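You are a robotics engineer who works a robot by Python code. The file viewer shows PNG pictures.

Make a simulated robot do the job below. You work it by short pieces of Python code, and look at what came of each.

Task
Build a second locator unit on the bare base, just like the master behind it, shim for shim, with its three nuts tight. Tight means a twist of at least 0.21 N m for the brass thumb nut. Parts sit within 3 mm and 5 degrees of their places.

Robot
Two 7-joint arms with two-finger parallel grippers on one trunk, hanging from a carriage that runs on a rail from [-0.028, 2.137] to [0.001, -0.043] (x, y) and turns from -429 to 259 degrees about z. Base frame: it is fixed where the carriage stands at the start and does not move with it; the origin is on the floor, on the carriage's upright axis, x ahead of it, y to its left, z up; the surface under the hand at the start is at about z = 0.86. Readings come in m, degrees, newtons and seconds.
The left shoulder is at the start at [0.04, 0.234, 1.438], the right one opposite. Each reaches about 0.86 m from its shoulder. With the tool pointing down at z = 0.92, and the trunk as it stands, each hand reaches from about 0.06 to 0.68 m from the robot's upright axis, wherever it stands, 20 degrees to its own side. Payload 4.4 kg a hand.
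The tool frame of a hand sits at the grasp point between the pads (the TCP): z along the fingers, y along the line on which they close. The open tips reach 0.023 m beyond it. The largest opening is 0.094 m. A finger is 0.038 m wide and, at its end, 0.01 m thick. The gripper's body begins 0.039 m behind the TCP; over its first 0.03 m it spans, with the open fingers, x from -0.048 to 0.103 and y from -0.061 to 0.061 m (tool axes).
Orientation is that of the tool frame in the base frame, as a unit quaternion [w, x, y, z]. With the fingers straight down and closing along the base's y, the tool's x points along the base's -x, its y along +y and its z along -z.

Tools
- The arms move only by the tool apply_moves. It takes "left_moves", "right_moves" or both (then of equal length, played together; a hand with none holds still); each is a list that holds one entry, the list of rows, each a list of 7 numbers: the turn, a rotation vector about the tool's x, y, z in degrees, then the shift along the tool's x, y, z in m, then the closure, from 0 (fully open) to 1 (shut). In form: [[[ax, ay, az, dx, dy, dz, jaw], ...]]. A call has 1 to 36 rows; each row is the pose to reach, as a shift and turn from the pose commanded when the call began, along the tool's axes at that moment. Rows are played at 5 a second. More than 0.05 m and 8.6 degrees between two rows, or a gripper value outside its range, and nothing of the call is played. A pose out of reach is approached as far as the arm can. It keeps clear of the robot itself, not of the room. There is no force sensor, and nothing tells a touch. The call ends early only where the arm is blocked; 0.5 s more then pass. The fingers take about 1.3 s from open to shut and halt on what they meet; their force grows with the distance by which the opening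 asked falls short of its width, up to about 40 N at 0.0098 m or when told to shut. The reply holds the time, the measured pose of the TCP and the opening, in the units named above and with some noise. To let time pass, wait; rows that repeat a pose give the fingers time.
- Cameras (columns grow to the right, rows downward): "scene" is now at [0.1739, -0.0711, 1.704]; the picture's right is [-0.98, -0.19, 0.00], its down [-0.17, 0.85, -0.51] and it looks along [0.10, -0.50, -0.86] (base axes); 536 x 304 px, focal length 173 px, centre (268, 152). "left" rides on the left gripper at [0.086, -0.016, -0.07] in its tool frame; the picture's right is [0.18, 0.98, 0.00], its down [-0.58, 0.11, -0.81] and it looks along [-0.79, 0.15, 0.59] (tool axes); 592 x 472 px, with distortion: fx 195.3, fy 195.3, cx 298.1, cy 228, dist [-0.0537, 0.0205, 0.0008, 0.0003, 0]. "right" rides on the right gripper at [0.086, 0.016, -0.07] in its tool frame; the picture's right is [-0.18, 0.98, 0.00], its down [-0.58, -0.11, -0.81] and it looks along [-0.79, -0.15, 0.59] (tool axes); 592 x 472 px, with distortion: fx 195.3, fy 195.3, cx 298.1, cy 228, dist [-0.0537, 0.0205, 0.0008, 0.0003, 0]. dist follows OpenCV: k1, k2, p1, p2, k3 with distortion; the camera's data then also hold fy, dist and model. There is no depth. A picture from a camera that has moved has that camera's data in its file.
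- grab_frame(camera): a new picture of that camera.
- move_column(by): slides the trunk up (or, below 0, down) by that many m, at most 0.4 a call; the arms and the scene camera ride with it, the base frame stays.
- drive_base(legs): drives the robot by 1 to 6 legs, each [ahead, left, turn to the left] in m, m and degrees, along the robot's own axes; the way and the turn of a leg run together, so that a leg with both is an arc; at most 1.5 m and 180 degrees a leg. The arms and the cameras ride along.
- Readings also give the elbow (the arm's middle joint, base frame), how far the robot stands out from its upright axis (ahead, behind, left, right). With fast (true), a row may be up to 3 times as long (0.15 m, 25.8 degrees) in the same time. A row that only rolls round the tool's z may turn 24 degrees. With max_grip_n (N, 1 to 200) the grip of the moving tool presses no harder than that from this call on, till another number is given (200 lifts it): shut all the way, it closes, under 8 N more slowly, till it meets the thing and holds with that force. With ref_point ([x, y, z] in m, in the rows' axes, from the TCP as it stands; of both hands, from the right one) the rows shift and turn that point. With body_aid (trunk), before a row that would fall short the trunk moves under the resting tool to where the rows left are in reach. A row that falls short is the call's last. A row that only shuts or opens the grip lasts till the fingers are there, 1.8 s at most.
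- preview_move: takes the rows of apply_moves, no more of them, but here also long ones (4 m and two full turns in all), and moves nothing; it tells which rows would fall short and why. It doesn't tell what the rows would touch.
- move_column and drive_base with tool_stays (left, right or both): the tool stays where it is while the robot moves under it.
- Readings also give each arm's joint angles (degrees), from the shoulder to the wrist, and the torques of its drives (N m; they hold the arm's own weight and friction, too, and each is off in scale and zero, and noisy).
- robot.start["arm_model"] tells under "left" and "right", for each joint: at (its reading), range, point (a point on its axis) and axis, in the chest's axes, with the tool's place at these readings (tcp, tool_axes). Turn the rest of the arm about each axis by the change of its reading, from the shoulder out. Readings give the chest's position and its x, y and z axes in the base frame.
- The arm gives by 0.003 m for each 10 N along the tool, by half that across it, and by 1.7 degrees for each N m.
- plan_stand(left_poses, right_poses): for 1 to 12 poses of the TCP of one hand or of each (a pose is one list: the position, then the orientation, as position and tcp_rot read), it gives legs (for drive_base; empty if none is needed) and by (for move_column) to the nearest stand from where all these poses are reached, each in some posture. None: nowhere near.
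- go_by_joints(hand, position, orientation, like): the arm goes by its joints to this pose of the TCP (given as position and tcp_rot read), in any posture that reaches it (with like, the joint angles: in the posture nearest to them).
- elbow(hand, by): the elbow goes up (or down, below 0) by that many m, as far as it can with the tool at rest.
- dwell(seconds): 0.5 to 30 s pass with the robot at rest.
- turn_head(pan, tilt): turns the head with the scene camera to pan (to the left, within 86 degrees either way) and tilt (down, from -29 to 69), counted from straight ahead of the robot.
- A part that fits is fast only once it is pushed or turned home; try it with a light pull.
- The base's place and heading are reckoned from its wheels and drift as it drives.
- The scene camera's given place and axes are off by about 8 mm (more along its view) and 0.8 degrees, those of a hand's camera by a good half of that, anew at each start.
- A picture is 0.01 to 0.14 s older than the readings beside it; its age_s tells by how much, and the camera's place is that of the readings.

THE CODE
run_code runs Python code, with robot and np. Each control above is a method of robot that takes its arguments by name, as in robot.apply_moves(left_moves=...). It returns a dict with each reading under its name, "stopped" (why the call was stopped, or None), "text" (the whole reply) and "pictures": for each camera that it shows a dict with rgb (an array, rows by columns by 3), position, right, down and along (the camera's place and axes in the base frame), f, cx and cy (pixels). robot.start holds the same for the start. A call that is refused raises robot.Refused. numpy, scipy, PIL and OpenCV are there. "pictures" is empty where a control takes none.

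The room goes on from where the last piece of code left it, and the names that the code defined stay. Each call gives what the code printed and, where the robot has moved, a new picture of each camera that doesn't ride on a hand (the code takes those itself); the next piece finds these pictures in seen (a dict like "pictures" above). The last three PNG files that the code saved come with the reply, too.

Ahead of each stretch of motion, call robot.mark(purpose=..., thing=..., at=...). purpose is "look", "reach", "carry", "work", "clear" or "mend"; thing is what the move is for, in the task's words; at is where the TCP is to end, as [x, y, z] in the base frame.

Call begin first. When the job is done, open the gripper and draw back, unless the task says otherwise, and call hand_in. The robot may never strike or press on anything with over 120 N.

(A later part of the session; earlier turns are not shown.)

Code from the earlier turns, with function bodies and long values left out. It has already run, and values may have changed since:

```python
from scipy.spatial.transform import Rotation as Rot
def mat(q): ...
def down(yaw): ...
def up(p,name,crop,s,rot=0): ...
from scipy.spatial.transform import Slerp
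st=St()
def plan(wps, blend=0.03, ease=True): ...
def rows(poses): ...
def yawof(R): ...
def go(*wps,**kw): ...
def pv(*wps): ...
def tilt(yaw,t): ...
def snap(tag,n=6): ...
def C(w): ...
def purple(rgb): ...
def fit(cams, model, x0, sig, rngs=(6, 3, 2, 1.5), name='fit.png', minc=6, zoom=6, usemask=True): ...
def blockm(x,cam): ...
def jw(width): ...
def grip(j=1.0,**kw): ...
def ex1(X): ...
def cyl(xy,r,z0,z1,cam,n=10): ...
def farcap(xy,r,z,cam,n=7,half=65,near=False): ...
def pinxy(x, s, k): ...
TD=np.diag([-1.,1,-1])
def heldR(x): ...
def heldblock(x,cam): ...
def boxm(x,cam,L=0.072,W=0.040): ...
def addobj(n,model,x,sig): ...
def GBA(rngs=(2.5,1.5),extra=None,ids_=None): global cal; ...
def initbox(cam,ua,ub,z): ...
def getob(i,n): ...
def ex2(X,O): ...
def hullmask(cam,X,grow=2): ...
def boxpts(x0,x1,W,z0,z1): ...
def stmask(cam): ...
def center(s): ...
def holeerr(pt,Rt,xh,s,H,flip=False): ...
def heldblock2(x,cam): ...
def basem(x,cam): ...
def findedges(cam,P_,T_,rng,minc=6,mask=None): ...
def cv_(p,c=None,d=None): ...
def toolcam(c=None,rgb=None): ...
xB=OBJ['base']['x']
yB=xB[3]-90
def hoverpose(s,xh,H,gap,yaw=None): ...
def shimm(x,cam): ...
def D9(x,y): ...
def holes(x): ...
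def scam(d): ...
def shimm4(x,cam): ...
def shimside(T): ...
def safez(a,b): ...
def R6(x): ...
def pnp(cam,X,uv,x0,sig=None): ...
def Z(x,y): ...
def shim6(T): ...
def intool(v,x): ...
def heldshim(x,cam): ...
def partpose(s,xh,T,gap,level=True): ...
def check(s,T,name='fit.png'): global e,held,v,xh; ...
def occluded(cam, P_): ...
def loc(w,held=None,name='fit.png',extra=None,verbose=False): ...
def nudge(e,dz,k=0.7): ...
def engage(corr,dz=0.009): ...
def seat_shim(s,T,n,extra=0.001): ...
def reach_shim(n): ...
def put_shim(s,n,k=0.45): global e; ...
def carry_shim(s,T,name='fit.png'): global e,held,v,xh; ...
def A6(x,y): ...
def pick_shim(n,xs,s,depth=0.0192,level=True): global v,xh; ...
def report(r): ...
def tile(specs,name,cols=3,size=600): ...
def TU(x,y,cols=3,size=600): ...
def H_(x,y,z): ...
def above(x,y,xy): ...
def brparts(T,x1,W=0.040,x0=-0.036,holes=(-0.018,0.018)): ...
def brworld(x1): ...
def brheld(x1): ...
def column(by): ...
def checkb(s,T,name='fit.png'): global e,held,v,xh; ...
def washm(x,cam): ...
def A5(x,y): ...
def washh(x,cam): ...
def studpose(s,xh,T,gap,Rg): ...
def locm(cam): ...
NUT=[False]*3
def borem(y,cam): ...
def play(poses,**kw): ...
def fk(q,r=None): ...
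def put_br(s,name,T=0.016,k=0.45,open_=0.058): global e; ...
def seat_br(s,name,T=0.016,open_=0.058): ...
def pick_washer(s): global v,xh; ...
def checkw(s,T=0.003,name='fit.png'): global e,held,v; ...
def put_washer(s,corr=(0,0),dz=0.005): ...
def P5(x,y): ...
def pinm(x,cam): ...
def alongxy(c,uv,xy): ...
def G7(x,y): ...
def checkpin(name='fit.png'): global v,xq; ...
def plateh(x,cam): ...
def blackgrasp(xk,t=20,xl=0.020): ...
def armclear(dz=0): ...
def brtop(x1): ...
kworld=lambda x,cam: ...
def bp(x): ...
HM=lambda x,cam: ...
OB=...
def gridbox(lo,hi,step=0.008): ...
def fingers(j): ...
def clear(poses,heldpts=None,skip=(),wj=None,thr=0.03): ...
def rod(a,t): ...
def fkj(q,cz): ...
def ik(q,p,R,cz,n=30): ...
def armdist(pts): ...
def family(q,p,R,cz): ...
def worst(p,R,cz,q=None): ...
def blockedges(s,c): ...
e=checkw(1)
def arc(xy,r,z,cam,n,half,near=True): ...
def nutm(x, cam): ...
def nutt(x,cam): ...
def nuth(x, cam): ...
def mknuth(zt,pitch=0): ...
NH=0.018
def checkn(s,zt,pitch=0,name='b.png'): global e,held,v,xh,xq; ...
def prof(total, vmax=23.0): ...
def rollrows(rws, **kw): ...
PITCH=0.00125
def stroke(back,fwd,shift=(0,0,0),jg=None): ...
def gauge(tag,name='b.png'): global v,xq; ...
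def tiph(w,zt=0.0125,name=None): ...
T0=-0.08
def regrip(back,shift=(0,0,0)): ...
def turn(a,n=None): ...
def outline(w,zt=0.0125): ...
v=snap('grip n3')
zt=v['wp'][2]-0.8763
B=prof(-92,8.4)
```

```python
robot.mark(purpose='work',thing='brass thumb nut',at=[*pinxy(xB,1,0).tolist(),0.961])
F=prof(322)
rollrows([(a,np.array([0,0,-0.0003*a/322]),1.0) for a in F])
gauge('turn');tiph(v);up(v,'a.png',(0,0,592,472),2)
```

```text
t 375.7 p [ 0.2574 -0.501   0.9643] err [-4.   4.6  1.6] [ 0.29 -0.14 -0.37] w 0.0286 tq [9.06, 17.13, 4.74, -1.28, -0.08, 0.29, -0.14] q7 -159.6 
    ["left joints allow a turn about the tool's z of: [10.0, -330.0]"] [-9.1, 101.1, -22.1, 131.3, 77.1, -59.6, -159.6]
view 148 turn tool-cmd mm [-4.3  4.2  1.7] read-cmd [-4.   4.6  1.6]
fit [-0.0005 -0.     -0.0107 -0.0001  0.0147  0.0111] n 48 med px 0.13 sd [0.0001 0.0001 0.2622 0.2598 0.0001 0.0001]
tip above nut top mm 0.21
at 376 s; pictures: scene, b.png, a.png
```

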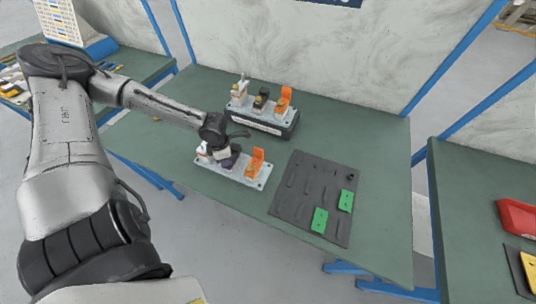

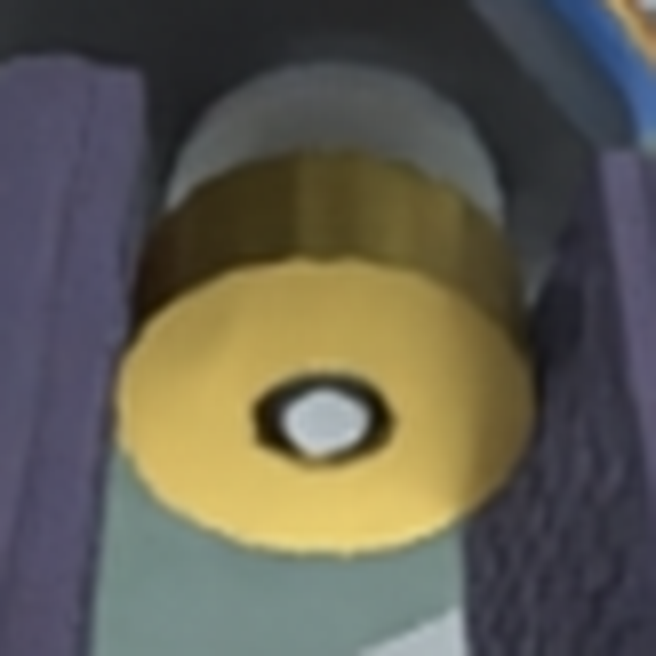

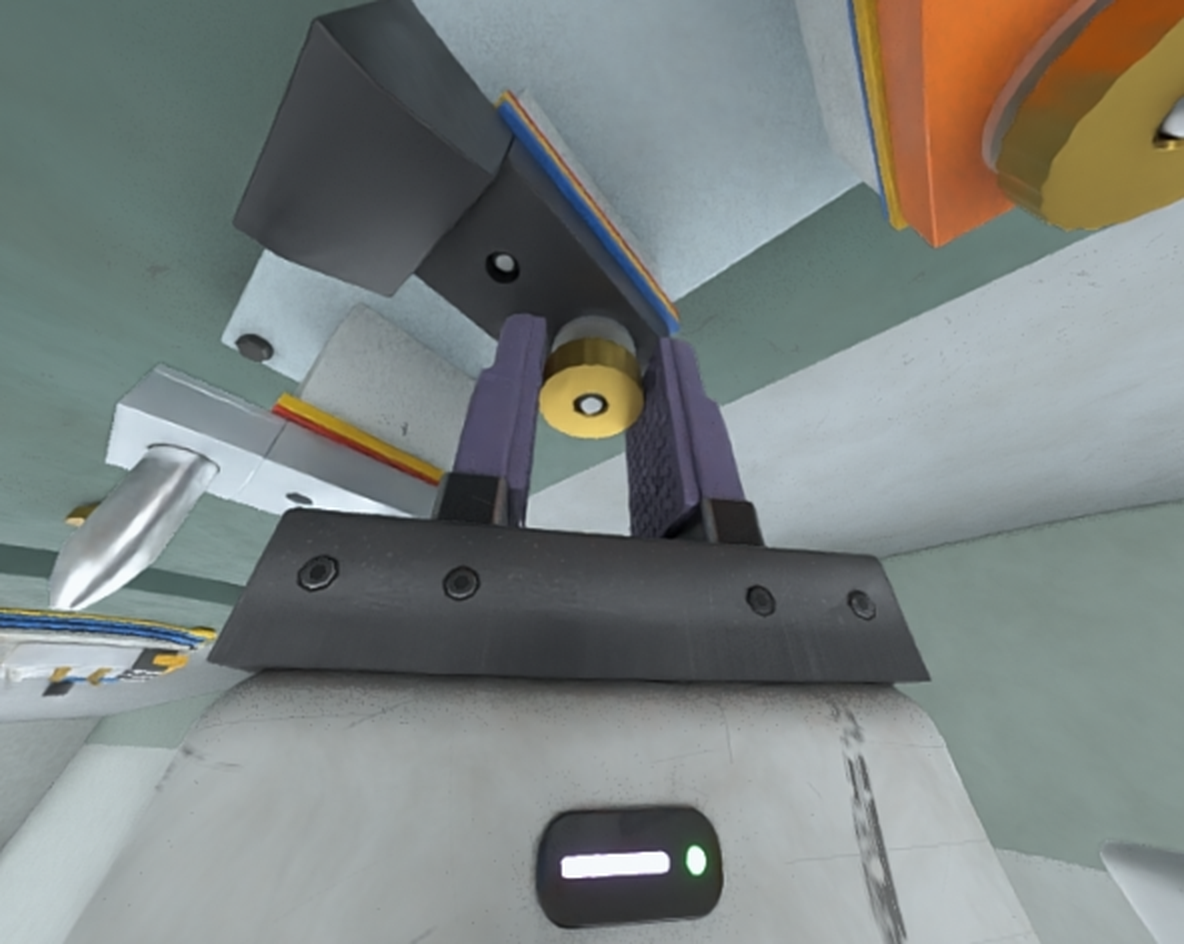

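```python
for k in range(3):
    r=stroke(320,320,shift=(0,0.0012,0) if k==0 else (0,0,0));gauge('turn');h=tiph(v)
    if abs(r['left_joint torques'][6]-T0)>0.11 or (h and h>0.0034): break
up(v,'a.png',(0,0,592,472),2)
```

```text
t 383.7 p [ 0.2571 -0.5008  0.9632] err [-4.3  3.6  1.6] [ 0.11  0.04 -0.23] w 0.0293 tq [8.52, 17.47, 4.62, 0.13, 0.22, 0.03, -0.07] q7 -159.5 
    ["left joints allow a turn about the tool's z of: [20.0, -330.0]"] [-8.4, 100.3, -22.6, 131.2, 76.8, -60.2, -159.5]
view 149 turn tool-cmd mm [-4.5  2.7  2.1] read-cmd [-4.3  3.6  1.6]
fit [-0.0013  0.      0.0183  0.0917  0.0148  0.0112] n 50 med px 0.13 sd [0.0001 0.0001 0.2606 0.2722 0.0001 0.0002]
tip above nut top mm 1.17
t 391.7 p [ 0.2571 -0.5017  0.9621] err [-4.3  2.7  1.6] [ 0.04 -0.11  0.03] w 0.0286 tq [7.99, 17.7, 3.92, -0.44, 0.3, -0.53, -0.07] q7 -159.2 
    ["left joints allow a turn about the tool's z of: [20.0, -330.0]"] [-8.1, 100.9, -23.1, 131.4, 76.9, -59.7, -159.2]
view 150 turn tool-cmd mm [-4.5  2.5  2.4] read-cmd [-4.3  2.7  1.6]
fit [-0.0006 -0.0001 -0.09   -0.0684  0.0146  0.0111] n 49 med px 0.15 sd [0.0001 0.0001 0.2771 0.2721 0.0001 0.0002]
tip above nut top mm 2.04
t 399.8 p [ 0.2586 -0.5022  0.9618] err [-2.8  2.2  2.4] [ 0.15 -0.07 -0.23] w 0.0294 tq [7.83, 17.84, 3.57, -1.33, -0.01, -0.4, -0.12] q7 -159.8 
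    ["left joints allow a turn about the tool's z of: [10.0, -330.0]"] [-8.1, 99.3, -23.3, 130.8, 75.8, -60.5, -159.8]
view 151 turn tool-cmd mm [-3.6  2.   2.6] read-cmd [-2.8  2.2  2.4]
fit [-0.0004 -0.0001 -0.0398 -0.0262  0.0147  0.011 ] n 49 med px 0.12 sd [0.0001 0.0001 0.2598 0.2609 0.0001 0.0001]
tip above nut top mm 3.08
at 400 s; pictures: scene, b.png, a.png
```

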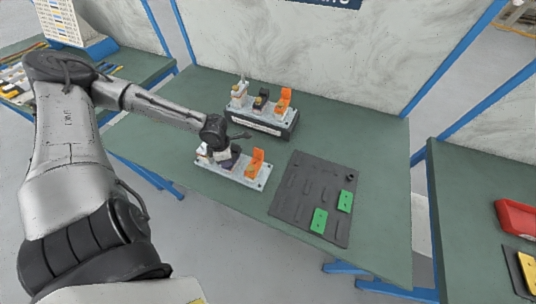

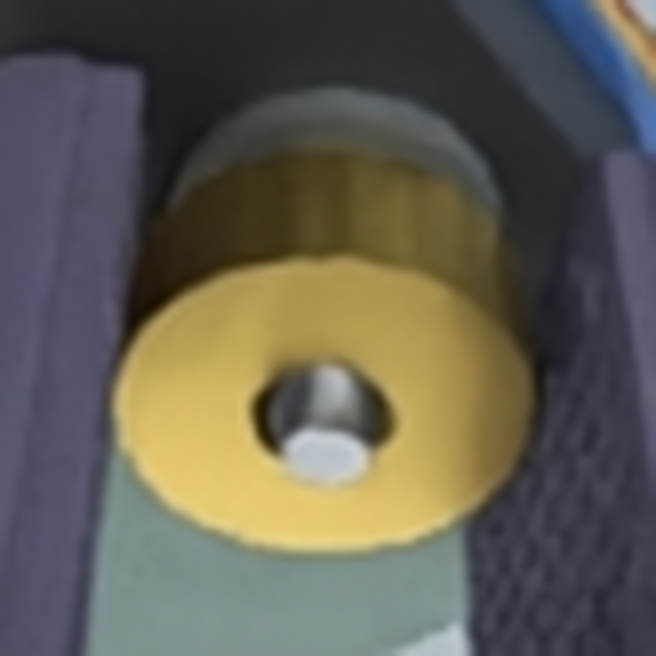

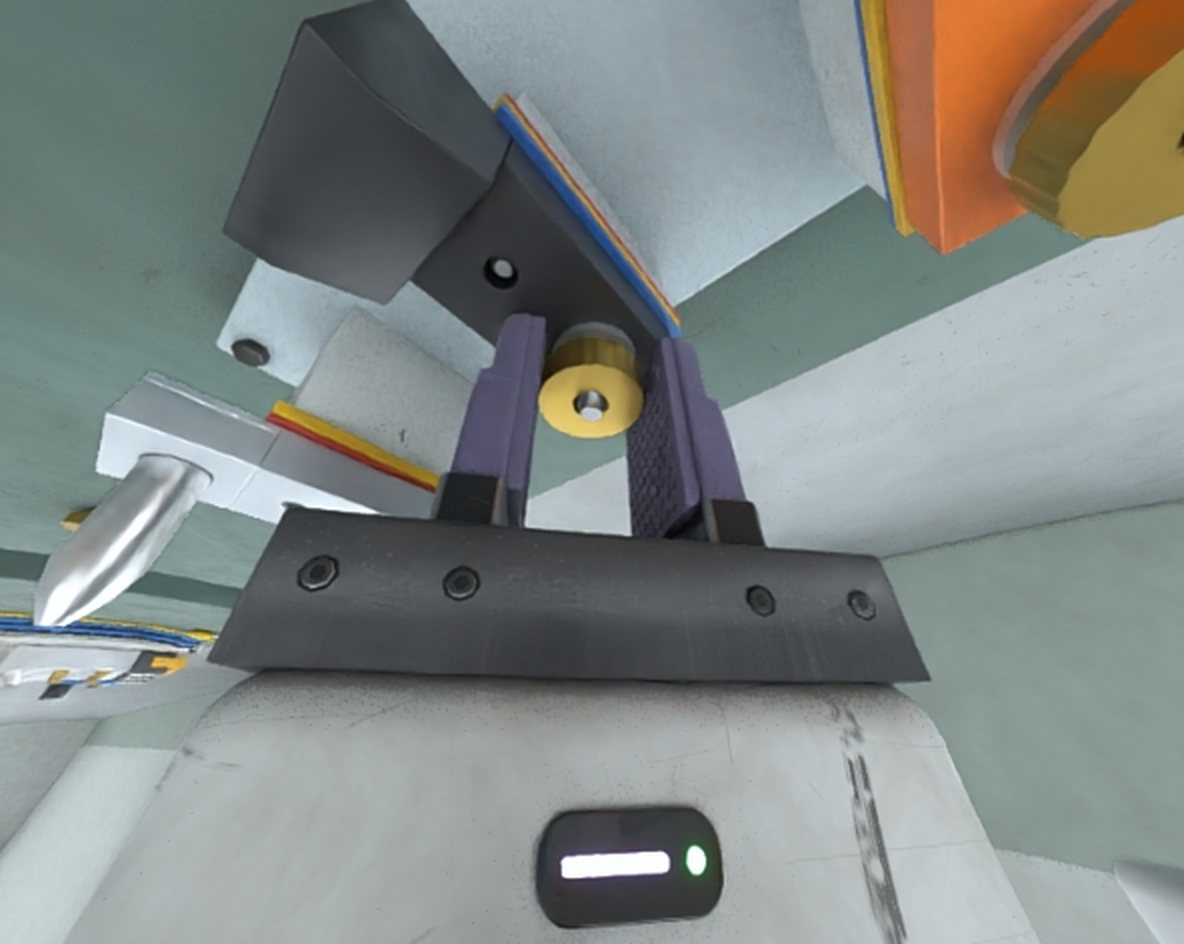

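```python
def turnq(a):
    F=prof(a,20);return rollrows([(b,np.array([0,0,-PITCH*b/360]),1.0) for b in F])
def snug(first=60,target=0.38,room=None):
    tot=0;a=first
    while True:
        a=min(a,st.r['left_joint angles'][6]+163)
        if a<8: print('no room');return False
        r=turnq(a) if a>30 else turn(a);tot+=a
        d=T0-r['left_joint torques'][6];tw=Rot.from_matrix(mat(r['left_tcp_rot'])@st.R.T).as_rotvec(degrees=True)[2]
        print('   total',tot,'twist',round(d,2),'give',round(tw,2))
        if d>=target: return True
        a=60 if d<0.10 else float(np.clip((target+0.05-d)/0.005,15,60))
regrip(320)
snug(60);gauge('snug');tiph(v)
```

```text
t 404.5 p [ 0.2574 -0.5022  0.9597] err [-4.   2.2  0.3] [ 0.12 -0.23  0.31] w 0.0287 tq [8.01, 17.07, 4.24, 1.08, 0.55, -0.03, -0.17] q7 159.6 
    ["left joints allow a turn about the tool's z of: [340.0, -10.0]"] [7.1, 95.5, -36.0, 130.7, 74.7, -64.9, 159.6]
t 405.7 p [ 0.2579 -0.5027  0.9606] err [-3.5  1.7  1.4] [-0.26  0.01  0.36] w 0.0287 tq [7.48, 17.5, 3.6, 2.56, 0.68, -0.26, -0.14] q7 99.9 
    ["left joints allow a turn about the tool's z of: [280.0, -70.0]"] [5.3, 95.8, -34.5, 130.8, 74.4, -64.3, 99.9]
   total 60 twist 0.06 give 0.36
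t 406.9 p [ 0.2573 -0.5018  0.9602] err [-4.1  2.6  1.2] [-0.37  0.18  0.46] w 0.0282 tq [7.63, 17.15, 3.66, 1.52, 0.44, -0.45, -0.2] q7 40.5 
    ["left joints allow a turn about the tool's z of: [220.0, -130.0]"] [3.3, 96.3, -33.0, 131.1, 74.2, -63.5, 40.5]
   total 120 twist 0.12 give 0.46
t 408.0 p [ 0.2575 -0.5023  0.96  ] err [-3.9  2.1  1.2] [-0.23 -0.    0.31] w 0.0282 tq [8.54, 17.1, 4.82, 2.11, 0.39, -0.19, -0.24] q7 -19.8 
    ["left joints allow a turn about the tool's z of: [160.0, -190.0]"] [1.2, 96.4, -31.0, 130.8, 74.5, -63.5, -19.8]
   total 180.0 twist 0.16 give 0.31
t 409.2 p [ 0.2566 -0.5013  0.9597] err [-4.8  3.1  1.1] [-0.2   0.1   0.56] w 0.0281 tq [9.34, 19.2, 5.47, 1.38, 0.32, -0.1, -0.35] q7 -73.5 
    ["left joints allow a turn about the tool's z of: [100.0, -240.0]"] [-0.9, 96.8, -29.1, 130.7, 74.7, -62.9, -73.5]
   total 234.0 twist 0.27 give 0.56
t 410.2 p [ 0.2564 -0.5013  0.9597] err [-5.   3.1  1.2] [0.   0.   0.47] w 0.0281 tq [7.85, 18.31, 4.25, 0.19, 0.1, -0.58, -0.42] q7 -105.5 
    ["left joints allow a turn about the tool's z of: [70.0, -270.0]"] [-2.4, 97.0, -27.8, 130.7, 74.8, -62.7, -105.5]
   total 266.0 twist 0.34 give 0.47
t 411.1 p [ 0.2564 -0.5012  0.9597] err [-5.   3.2  1.3] [-0.07  0.09  0.53] w 0.0283 tq [8.48, 19.06, 4.74, 0.58, 0.1, -0.39, -0.48] q7 -123.4 
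    ["left joints allow a turn about the tool's z of: [50.0, -290.0]"] [-3.2, 97.5, -27.3, 130.7, 75.0, -62.0, -123.4]
   total 284.0 twist 0.4 give 0.53
view 152 snug tool-cmd mm [-5.1  2.5  1.3] read-cmd [-5.   3.2  1.3]
fit [-0.0024  0.0001 -0.2867 -0.1347  0.0148  0.0173] n 49 med px 0.18 sd [0.0001 0.0001 0.4133 0.2942 0.0001 0.0003]
tip above nut top mm 3.94
at 411 s; pictures: scene, b.png
```

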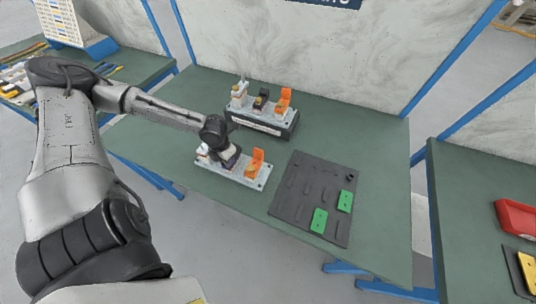

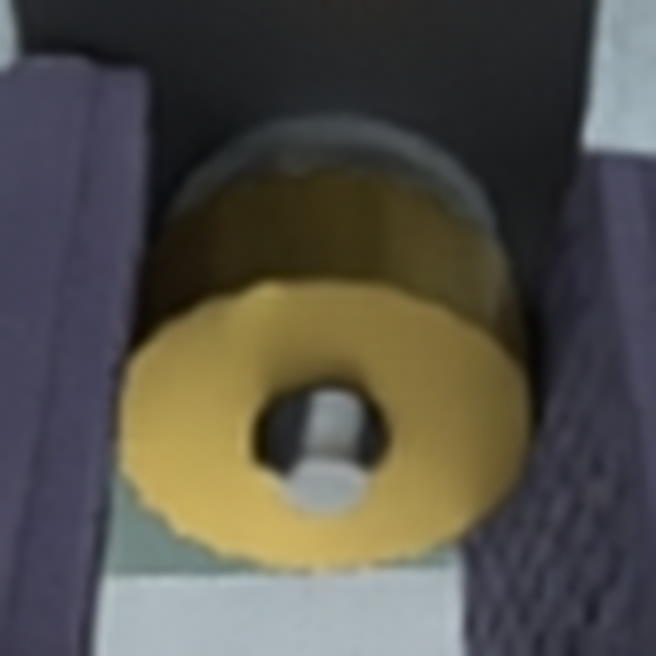

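```python
robot.mark(purpose='clear',thing='brass thumb nut',at=st.p.tolist())
grip(jw(0.044));NUT[1]=True
OB['nut1']=([0.241,-0.519,0.9],[0.272,-0.487,0.953])
print(yawof(st.R),st.r['left_joint angles'])
n1=np.array([0.763,-0.604]);cz=st.r['chest position'][2]
def fam(p,R):
    F=family(st.r['left_joint angles'],np.array(p,float),R,cz)
    if not F: return 'none'
    q3=np.array(sorted(a[2] for a in F));gaps=[(int(q3[i]),int(q3[i+1])) for i in range(len(q3)-1) if q3[i+1]-q3[i]>14]
    near=min(F,key=lambda a:abs(a[2]+45));return (int(q3[0]),int(q3[-1])),gaps,np.round(near).astype(int).tolist(),min(armdist(fkj(a,cz)[2]) for a in F)
for yaw,t in ((-205,-15),(-36,15),(-50,15)):
    R=tilt(yaw,t);p=np.r_[n1,0.8763]-R@[0,0,0.0125];print(yaw,t,'grasp',fam(p,R))
    R=tilt(-89.3,t)
    for z in (1.055,1.02,0.998): print('   s0',z,fam([0.362,-0.5016,z],R))
    print('   mid',fam([0.52,-0.55,1.04],tilt((yaw-89)/2,t)))
```

```text
t 411.9 p [ 0.2568 -0.5012  0.9608] err [-4.6  3.2  2.4] [ 0.04  0.32 -0.05] w 0.0442 tq [8.52, 17.57, 4.52, 0.23, 0.18, -0.09, -0.09] q7 -124.0 
76.72070244992794 [-3.2, 97.8, -27.4, 130.8, 75.1, -61.7, -124.0]
-205 -15 grasp ((-132, 145), [], [8, 79, -44, 24, 112, -53, -152], (0.172, 'stud0'))
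   s0 1.055 ((-128, -39), [], [13, 117, -44, 121, 112, -65, -326], (0.206, 'pin0'))
   s0 1.02 ((-136, -37), [], [8, 115, -44, 120, 109, -60, -325], (0.172, 'pin0'))
   s0 0.998 ((-140, -36), [], [10, 111, -46, 119, 105, -61, -323], (0.151, 'pin0'))
   mid ((-123, -50), [], [-13, 129, -50, 101, 125, -42, -49], (0.221, 'pin0'))
-36 15 grasp ((-129, 145), [], [6, 81, -48, 25, 121, -50, -346], (0.172, 'stud0'))
   s0 1.055 ((-126, -50), [], [-12, 143, -51, 135, 40, -6, -254], (0.2, 'bench'))
   s0 1.02 ((-131, -48), [], [-23, 142, -49, 134, -17, -10, -195], (0.165, 'bench'))
   s0 0.998 ((-133, -46), [], [-28, 140, -47, 133, -21, -14, -190], (0.153, 'bench'))
   mid ((-118, -61), [], [-14, 134, -61, 109, 163, -10, -361], (0.175, 'bench'))
-50 15 grasp ((-113, 144), [], [3, 80, -44, 24, 126, -50, -364], (0.181, 's0'))
   s0 1.055 ((-126, -50), [], [-12, 143, -51, 135, 40, -6, -254], (0.2, 'bench'))
   s0 1.02 ((-131, -48), [], [-23, 142, -49, 134, -17, -10, -195], (0.165, 'bench'))
   s0 0.998 ((-133, -46), [], [-28, 140, -47, 133, -21, -14, -190], (0.153, 'bench'))
   mid ((-118, -62), [], [-11, 133, -62, 109, 160, -11, -366], (0.168, 'bench'))
at 412 s; pictures: scene
```

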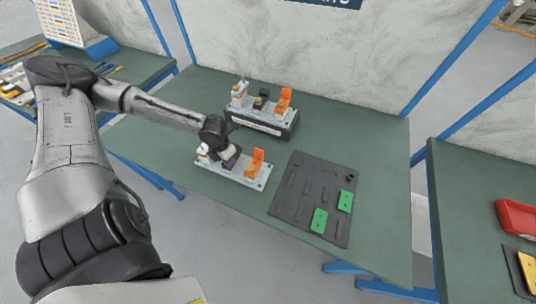

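```python
Rn=tilt(-200,-15);pn=np.r_[n1,0.8763]-Rn@[0,0,0.0125];OFF=np.array([0.004,-0.003,-0.002]);print(pn)
sl=Slerp([0,1],Rot.from_matrix([st.R,Rn]))
wps=[dict(p=st.p+[0,0,0.08],v=0.16,b=0.03),dict(p=[0.37,-0.515,1.065],R=sl(0.2).as_matrix(),jaw=jw(0.048),b=0.05),dict(p=[0.64,-0.57,1.03],R=sl(0.8).as_matrix(),b=0.07),dict(p=pn+OFF+[0,0,0.06],R=Rn,b=0.02),dict(p=pn+OFF+[0,0,0.027],v=0.1)]
ps=plan(wps);clear(ps);r=pv(*wps,dict(p=pn+OFF,v=0.03))
W=[worst(ps[i][0],ps[i][1],cz) for i in range(0,len(ps),2)];print([w_['worst'] for w_ in W]);print([w_['q3'] for w_ in W])
assert 'every row' in r['text'] and min(w_['worst'][0] for w_ in W)>0.075
robot.mark(purpose='reach',thing='brass thumb nut',at=pn.tolist())
go(*wps);print(st.r['left_joint angles'])
v=snap('hover n1');up(v,'a.png',(0,0,592,472),2)
xn=fit([C(v)],nutt,[*n1,0.8763,0.0146],[.005,.005,.0004,.0003],rngs=(12,8,5,3,2),name='b.png')
print(xn[:3]-Rn@[0,0,0.0125]-v['wp'])
```

```text
[ 0.76   -0.6029  0.8884]
19 rows; near: {('body', 'nose2'): (0.0166, 0), ('fing', 'bench'): (0.0272, 18), ('fing', 's1'): (0.0114, 0), ('fing', 'stud1'): (0.0114, 0), ('fing', 'nose1'): (0.0214, 0), ('fing', 'nut1'): (0.0, 0)}
24 rows: every row is in reach
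[(0.163, 'pin0'), (0.203, 'pin0'), (0.206, 'stud0'), (0.221, 'pin0'), (0.23, 'pin0'), (0.197, 'bench'), (0.182, 'bench'), (0.216, 'bench'), (0.17, 'stud0'), (0.177, 'stud0')]
[(-146, -16), (-143, -22), (-136, -38), (-123, -50), (-119, -57), (-118, -61), (-118, -62), (-127, -53), (-145, 136), (-141, 146)]
t 416.0 p [ 0.7576 -0.6043  0.9152] err [-6.4  1.6  1.8] [ 0.34 -0.   -0.18] w 0.0483 tq [6.8, 26.62, 1.63, -6.62, 0.04, 0.13, -0.02] q7 -144.5 
[22.7, 85.4, -71.8, 30.7, 123.1, -51.0, -144.5]
view 153 hover n1 tool-cmd mm [-5.8  0.5  1.4] read-cmd [-6.4  1.6  1.8]
fit [ 0.7651 -0.6047  0.8763  0.0146] n 29 med px 0.12 sd [0.0002 0.0001 0.0004 0.0001]
[ 0.0039  0.0018 -0.0264]
at 416 s; pictures: scene, a.png, b.png
```

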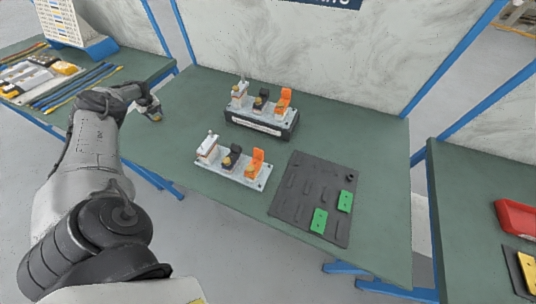

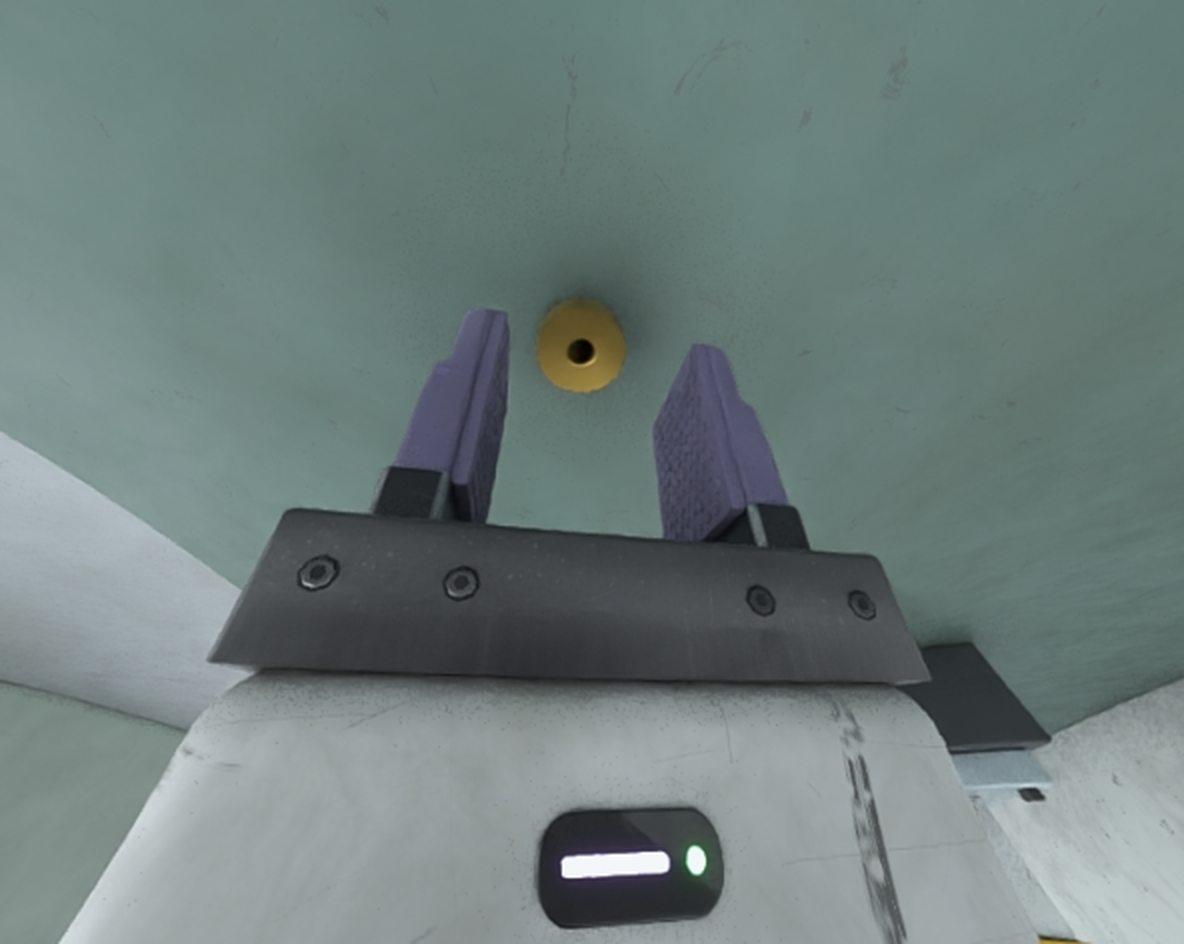

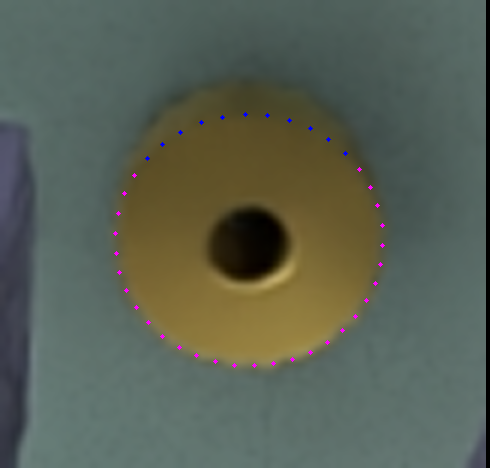

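```python
d=np.array([0.002,0.0015,-0.0255])
wps=[dict(p=st.p+d+[0,0,0.007],v=0.045,b=0.003),dict(p=st.p+d,v=0.025)]
r=pv(*wps);assert 'every row' in r['text']
go(*wps)
assert st.r['left_position'][2]<0.892
robot.mark(purpose='carry',thing='brass thumb nut',at=[*pinxy(xB,0,0).tolist(),0.998])
grip(1.0)
v=snap('grip n1')
xn=fit([C(v)],nutm,[*xn[:2],0.8763,0.0146,0.011],[.003,.003,.0001,.0003,.0001],rngs=(8,5,3,2),name='b.png',minc=3)
it=v['wR'].T@(xn[:3]-v['wp']);print('in tool',it,intool(v,np.r_[xn[:3],-200,0,0]))
```

```text
6 rows: every row is in reach
t 417.7 p [ 0.7614 -0.5989  0.8899] err [-4.6  5.5  2. ] [ 0.32 -0.11 -0.17] w 0.0483 tq [7.0, 26.44, 1.37, -7.16, 0.15, 0.04, -0.11] q7 -148.7 
t 418.8 p [ 0.7611 -0.5991  0.8897] err [-4.9  5.3  1.8] [ 0.22  0.02 -0.19] w 0.0282 tq [6.26, 27.0, 1.1, -6.81, 0.1, 0.1, -0.06] q7 -148.6 
view 154 grip n1 tool-cmd mm [-4.8  4.5  1.9] read-cmd [-4.9  5.3  1.8]
fit [ 0.7652 -0.6014  0.8763  0.0147  0.011 ] n 28 med px 0.16 sd [0.0001 0.0001 0.0001 0.0001 0.0001]
in tool [0.0008 0.     0.0142] [  0.0008   0.       0.0142   0.2295 -14.9458   0.1792]
at 419 s; pictures: scene, b.png
```

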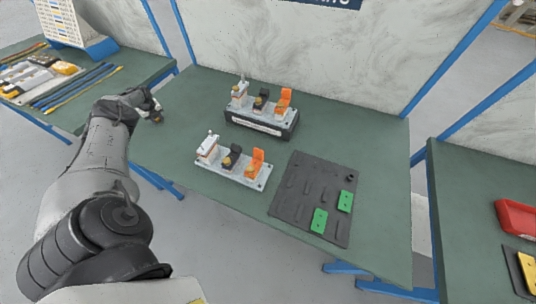

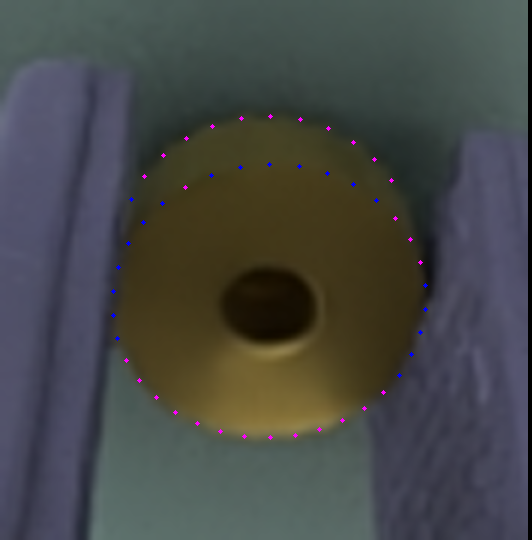

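```python
xh=np.array([0.0008,0,0.0142]);zt=0.0142
Rl=TD@Rot.from_euler('yx',[-15,0],degrees=True).as_matrix();Rg=tilt(yB,-15);print((Rg@Rl)[:,2])
np2=gridbox([-.015,-.015,-NH],[.015,.015,0])@Rl.T+xh
pg=np.r_[pinxy(xB,0,0),xB[2]+xB[13]+0.004+NH]-Rg@xh+[0.0042,-0.0025,-0.001];print(pg)
sl=Slerp([0,1],Rot.from_matrix([st.R,Rg]))
wps=[dict(p=st.p+[-0.005,0,0.06],v=0.15,b=0.03),dict(p=[0.58,-0.55,1.035],R=sl(0.45).as_matrix(),b=0.07),dict(p=[0.385,-0.505,1.06],R=Rg,b=0.02),dict(p=pg+[0,0,0.015],v=0.12,b=0.008),dict(p=pg,v=0.05)]
ps=plan(wps);clear(ps,np2,wj=0.03);r=pv(*wps)
W=[worst(ps[i][0],ps[i][1],cz) for i in range(0,len(ps),2)];print([w_['worst'] for w_ in W]);print([w_['q3'] for w_ in W],st.r['left_joint angles'])
assert 'every row' in r['text'] and min(w_['worst'][0] for w_ in W)>0.075 and (Rg@Rl)[2,2]>0.999
go(*wps);print(st.r['left_joint angles'])
g=checkn(0,zt,pitch=-15);up(v,'a.png',(0,0,592,472),2)
```

```text
[0. 0. 1.]
[ 0.3661 -0.5086  1.0185]
22 rows; near: {('fing', 'bench'): (0.0086, 0), ('fing', 's0'): (0.0268, 21), ('fing', 'stud0'): (0.0114, 21), ('held', 'bench'): (0.0048, 0), ('held', 's0'): (0.023, 21), ('held', 'stud0'): (0.002, 21)}
22 rows: every row is in reach
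[(0.193, 'bench'), (0.241, 'bench'), (0.215, 'bench'), (0.186, 'bench'), (0.225, 'bench'), (0.237, 'pin0'), (0.224, 'pin0'), (0.214, 'pin0'), (0.211, 'pin0'), (0.192, 'pin0'), (0.171, 'pin0')]
[(-126, 145), (-145, -20), (-129, -50), (-124, -55), (-123, -55), (-120, -53), (-118, -51), (-119, -48), (-120, -44), (-131, -39), (-138, -37)] [21.7, 80.3, -70.7, 23.1, 124.9, -51.2, -148.6]
t 423.5 p [ 0.3611 -0.5058  1.0196] err [-5.   2.8  1.1] [ 0.12 -0.27  0.06] w 0.0282 tq [9.13, 17.9, 2.61, -3.27, 0.21, -0.33, -0.05] q7 25.8 
[-12.0, 126.6, -37.6, 119.1, 123.6, -45.3, 25.8]
view 155 nut over st0 tool-cmd mm [-4.7  2.9  1.9] read-cmd [-5.   2.8  1.1]
fit [  0.0008  -0.     -14.9062  -0.0294   0.0146   0.0108] n 45 med px 0.14 sd [0.0001 0.0001 0.4928 0.4248 0.0001 0.0002]
loc n 68 med px 0.36 vis-cmd mm [-4.1  1.6  0.6] rot [ 0.04 -0.25  0.01] blk [ 0.1 -0.7 -0.4 -0.   0.2 -0.5]
 off mm [ 0.25 -0.89] gap 3.6 nut top z 1.0056
at 424 s; pictures: scene, b.png, a.png
```

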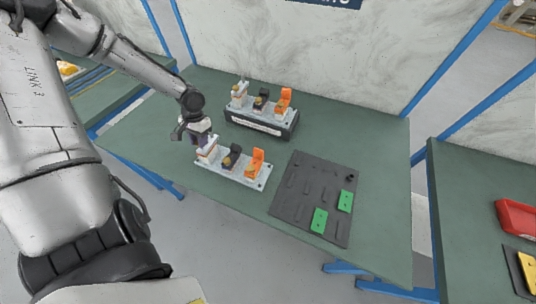

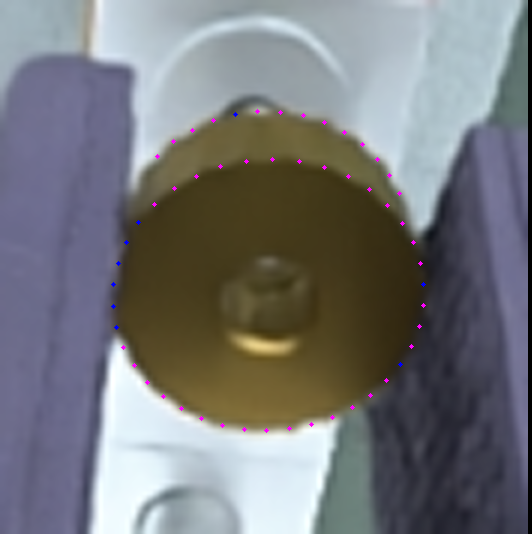

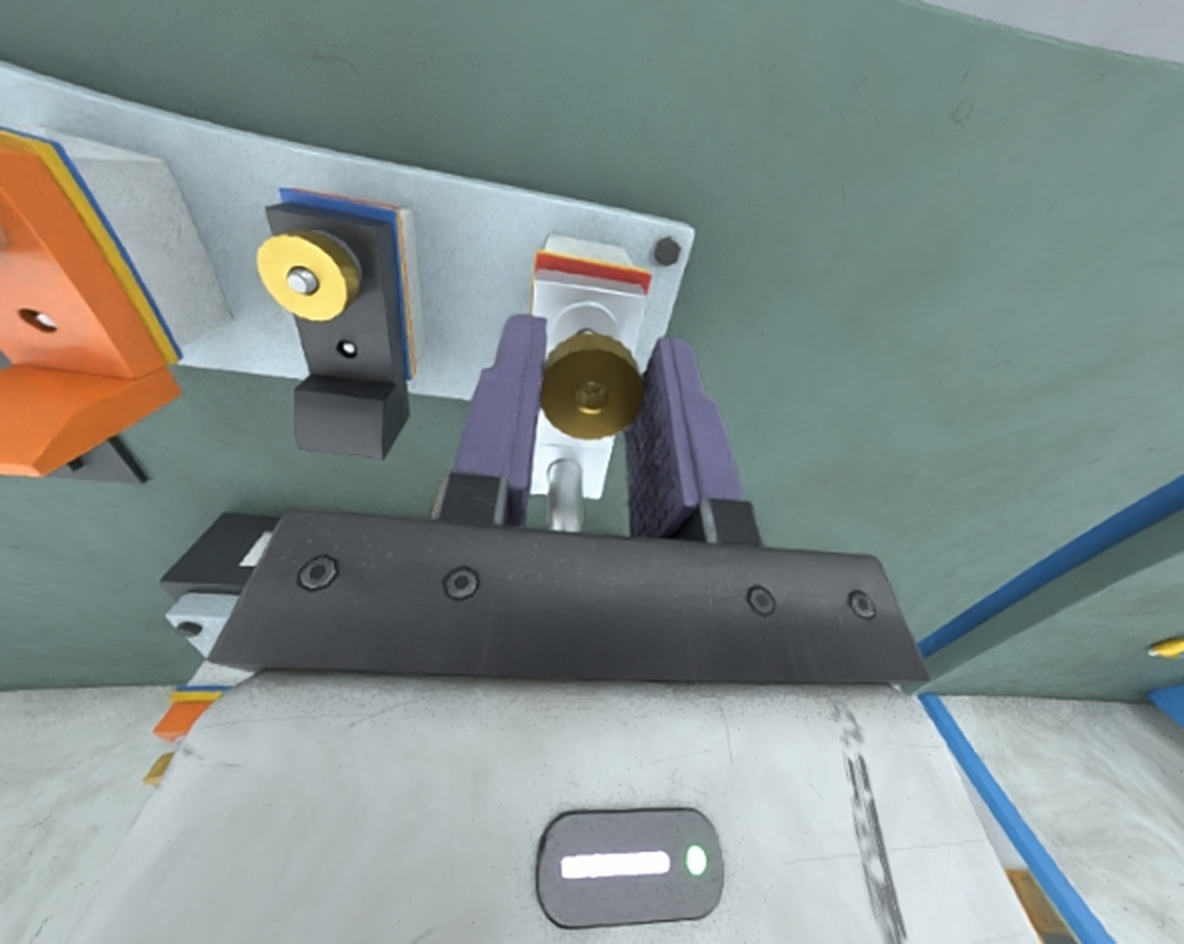

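```python
engage([-0.0001,0.0004],0.008)
g=checkn(0,zt,pitch=-15)
clear([(v['vp']+[0,0,-0.0125],st.R,jw(0.044))])
```

```text
t 424.8 p [ 0.3633 -0.5045  1.0123] err [-2.7  3.7  1.8] [ 0.04 -0.16 -0.09] w 0.0282 tq [8.64, 17.89, 1.95, -3.32, 0.11, -0.53, -0.03] q7 26.3 
view 156 nut over st0 tool-cmd mm [-3.9  2.8  2. ] read-cmd [-2.7  3.7  1.8]
fit [  0.0007  -0.     -14.8389   0.0498   0.0146   0.0108] n 45 med px 0.12 sd [0.0001 0.0001 0.4901 0.4299 0.0001 0.0002]
loc n 70 med px 0.36 vis-cmd mm [-3.6  1.5  0.6] rot [-0.05 -0.16 -0.09] blk [ 0.2 -0.7 -0.4 -0.3  0.2 -0.5]
 off mm [ 0.6  -0.74] gap -4.4 nut top z 0.9976
1 rows; near: {('body', 'pin0'): (0.0189, 0), ('fing', 's0'): (0.0069, 0), ('fing', 'stud0'): (0.0166, 0)}
at 425 s; pictures: scene, b.png
```

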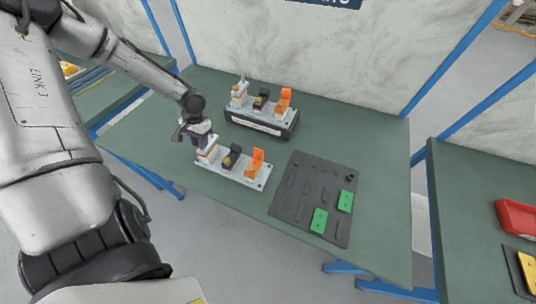

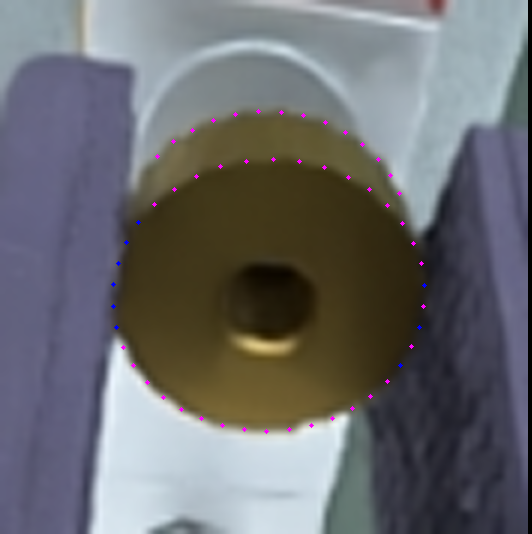

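```python
go(dict(p=st.p+[-0.0003,0.0003,-0.0126],v=0.025))
g=checkn(0,zt,pitch=-15)
print(st.r['left_joint angles'])
for yaw in (-89,0,30,45): print(yaw,fam([0.362,-0.5016,0.998],down(yaw)))
F=family(st.r['left_joint angles'],np.array([0.362,-0.5016,0.998]),down(-89),cz)
for a in sorted(F,key=lambda a:a[2])[::4]: print(np.round(a))
```

```text
t 426.1 p [ 0.3617 -0.5048  1.0007] err [-4.   3.1  2.8] [-0.04 -0.27  0.06] w 0.0282 tq [9.37, 18.14, 1.86, -2.5, 0.25, -0.66, -0.03] q7 27.5 
view 157 nut over st0 tool-cmd mm [-3.8  2.7  3.5] read-cmd [-4.   3.1  2.8]
fit [  0.0007  -0.     -14.6688   0.0265   0.0146   0.0108] n 45 med px 0.14 sd [0.0001 0.0001 0.5146 0.4297 0.0001 0.0002]
loc n 66 med px 0.35 vis-cmd mm [-3.6  1.1  1.9] rot [-0.04 -0.23 -0.04] blk [ 0.2 -0.8 -0.4 -0.   0.3 -0.7]
 off mm [ 0.28 -0.83] gap -15.7 nut top z 0.9863
[-14.8, 124.6, -36.5, 118.5, 121.1, -43.5, 27.5]
-89 ((-136, -42), [], [-4, 123, -46, 126, 96, -33, 47], (0.162, 'stud0'))
0 ((-136, -42), [], [-4, 123, -46, 126, 96, -32, 136], (0.162, 'stud0'))
30 ((-137, -42), [], [-8, 125, -44, 126, 98, -29, 165], (0.161, 'stud0'))
45 ((-136, -42), [], [-5, 124, -45, 126, 96, -32, 181], (0.163, 'stud0'))
[ 150.  130. -137.  126.   64. -113.   34.]
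[ 129.  119. -130.  126.   73.  -96.   41.]
[ 105.  112. -117.  126.   78.  -83.   44.]
[  80.  109. -100.  126.   81.  -73.   46.]
[ 56. 109. -81. 126.  84. -64.  47.]
[ 31. 111. -64. 126.  87. -54.  48.]
[  7. 118. -50. 126.  92. -41.  48.]
[-13. 129. -43. 126. 102. -24.  44.]
[-29. 141. -43. 126. 144.  -8.   8.]
[-26. 138. -43. 126. 127. -10.  24.]
at 426 s; pictures: scene, b.png
```

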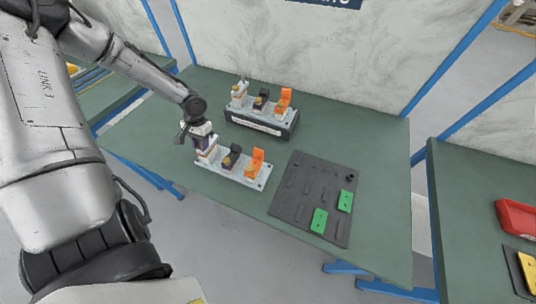

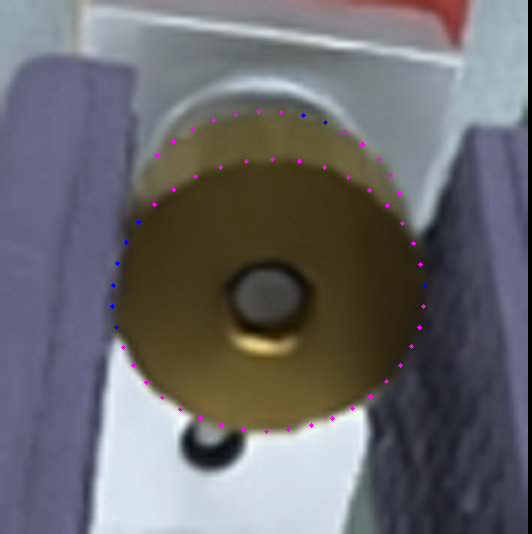

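```python
pv_=np.r_[pinxy(xB,0,0)+[0.0038,-0.0017],0.9982];Rv=down(20)
wps=[dict(p=pv_,R=Rv,w=41)]
j0=st.jaw;st.jaw=jw(0.042);ps=plan(wps);st.jaw=j0
ps=[(st.p,st.R,jw(0.042))]+ps
r=robot.preview_move(left_moves=[rows(ps)]);print(r['text']);assert 'every row' in r['text']
clear([(p+[-0.0038,0.0017,0.0006],R,j) for p,R,j in ps])
robot.mark(purpose='work',thing='brass thumb nut',at=[*pinxy(xB,0,0).tolist(),0.994])
play(ps);print(st.r['left_joint angles'],[l for l in st.r['text'].split('\n') if 'allow' in l])
gauge('upright');tiph(v,0.0125);up(v,'a.png',(0,0,592,472),2)
```

```text
every row is in reach
17 rows; near: {('body', 'pin0'): (0.0188, 0), ('fing', 's0'): (0.006, 4), ('fing', 'stud0'): (0.0135, 7), ('fing', 'pin0'): (0.0179, 8)}
t 430.4 p [ 0.361  -0.5011  1.0001] err [-4.7  2.2  1.9] [ 0.21  0.15 -0.08] w 0.0423 tq [9.98, 13.83, 0.18, -3.35, 0.24, -0.2, -0.1] q7 125.9 
[-26.9, 139.3, -42.9, 126.5, 134.3, -9.5, 125.9] ["left joints allow a turn about the tool's z of: [330.0, -70.0]"]
view 158 upright tool-cmd mm [-4.7  2.4  1.8] read-cmd [-4.7  2.2  1.9]
fit [ 0.0003 -0.0004 -0.1412 -0.0759  0.0144  0.0108] n 54 med px 0.14 sd [0.0001 0.0001 0.2853 0.2699 0.0001 0.0002]
tip above nut top mm -1.67
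at 430 s; pictures: scene, b.png, a.png
```

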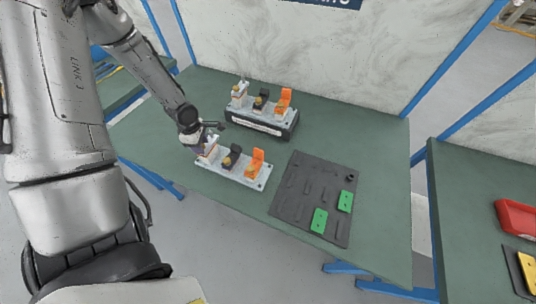

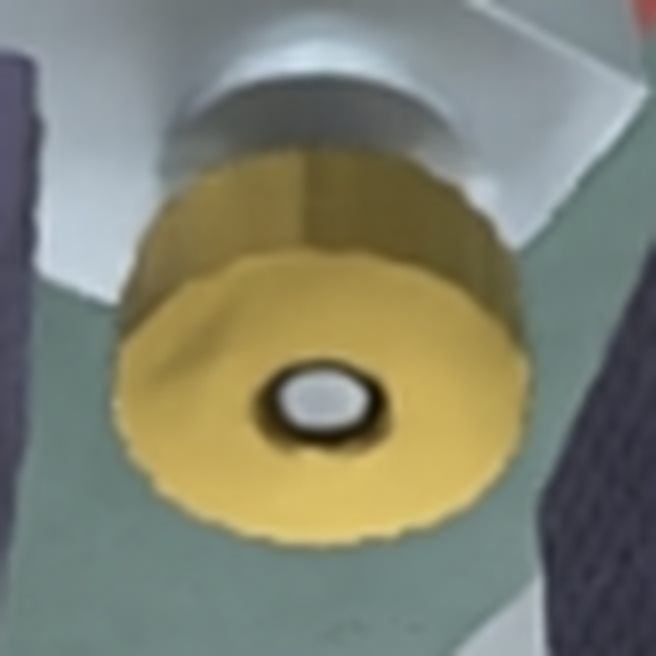

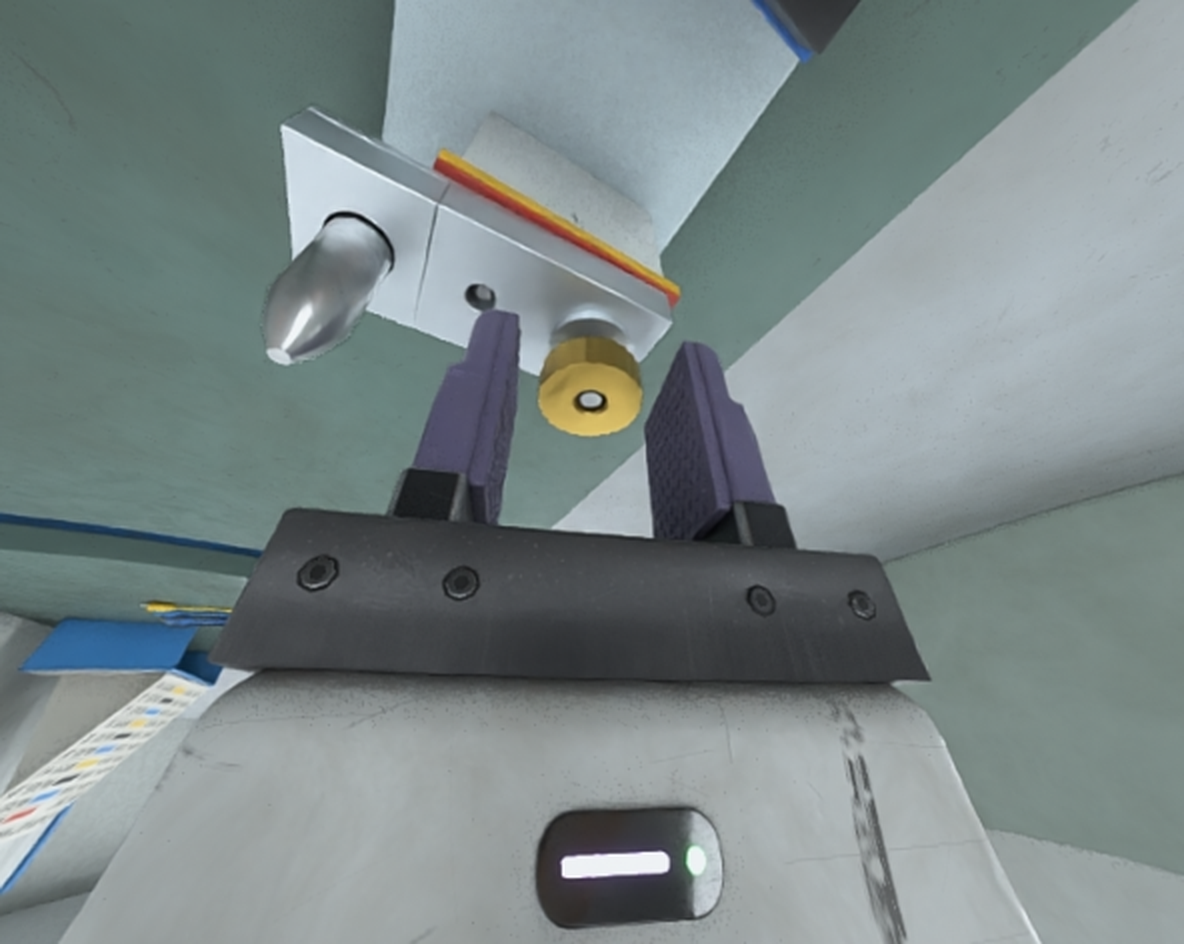

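```python
F=prof(315)
rws=[(0,np.zeros(3),1.0)]+[(a,np.array([0,0,-0.001*min(1,a/70)-0.0008*a/315]),1.0) for a in F]
r=robot.preview_move(left_moves=[[[0.,0.,float(a),*map(float,st.R.T@d),float(j)] for a,d,j in rws]]);print(r['text']);assert 'every row' in r['text']
rollrows(rws)
gauge('turn');tiph(v)
```

```text
every row is in reach
t 434.4 p [ 0.362  -0.4998  0.998 ] err [-3.7  3.5  1.6] [-0.1  -0.06 -0.  ] w 0.0288 tq [7.12, 17.16, 2.55, -1.28, 0.2, -0.15, -0.06] q7 -157.5 
    ["left joints allow a turn about the tool's z of: [10.0, -360.0]"] [3.1, 120.1, -48.6, 126.8, 93.1, -37.8, -157.5]
view 159 turn tool-cmd mm [-4.   2.8  2. ] read-cmd [-3.7  3.5  1.6]
fit [-0.     -0.0003  0.015  -0.0501  0.0144  0.011 ] n 51 med px 0.13 sd [0.0001 0.0001 0.2609 0.2659 0.0001 0.0001]
tip above nut top mm -0.66
at 434 s; pictures: scene, b.png
```

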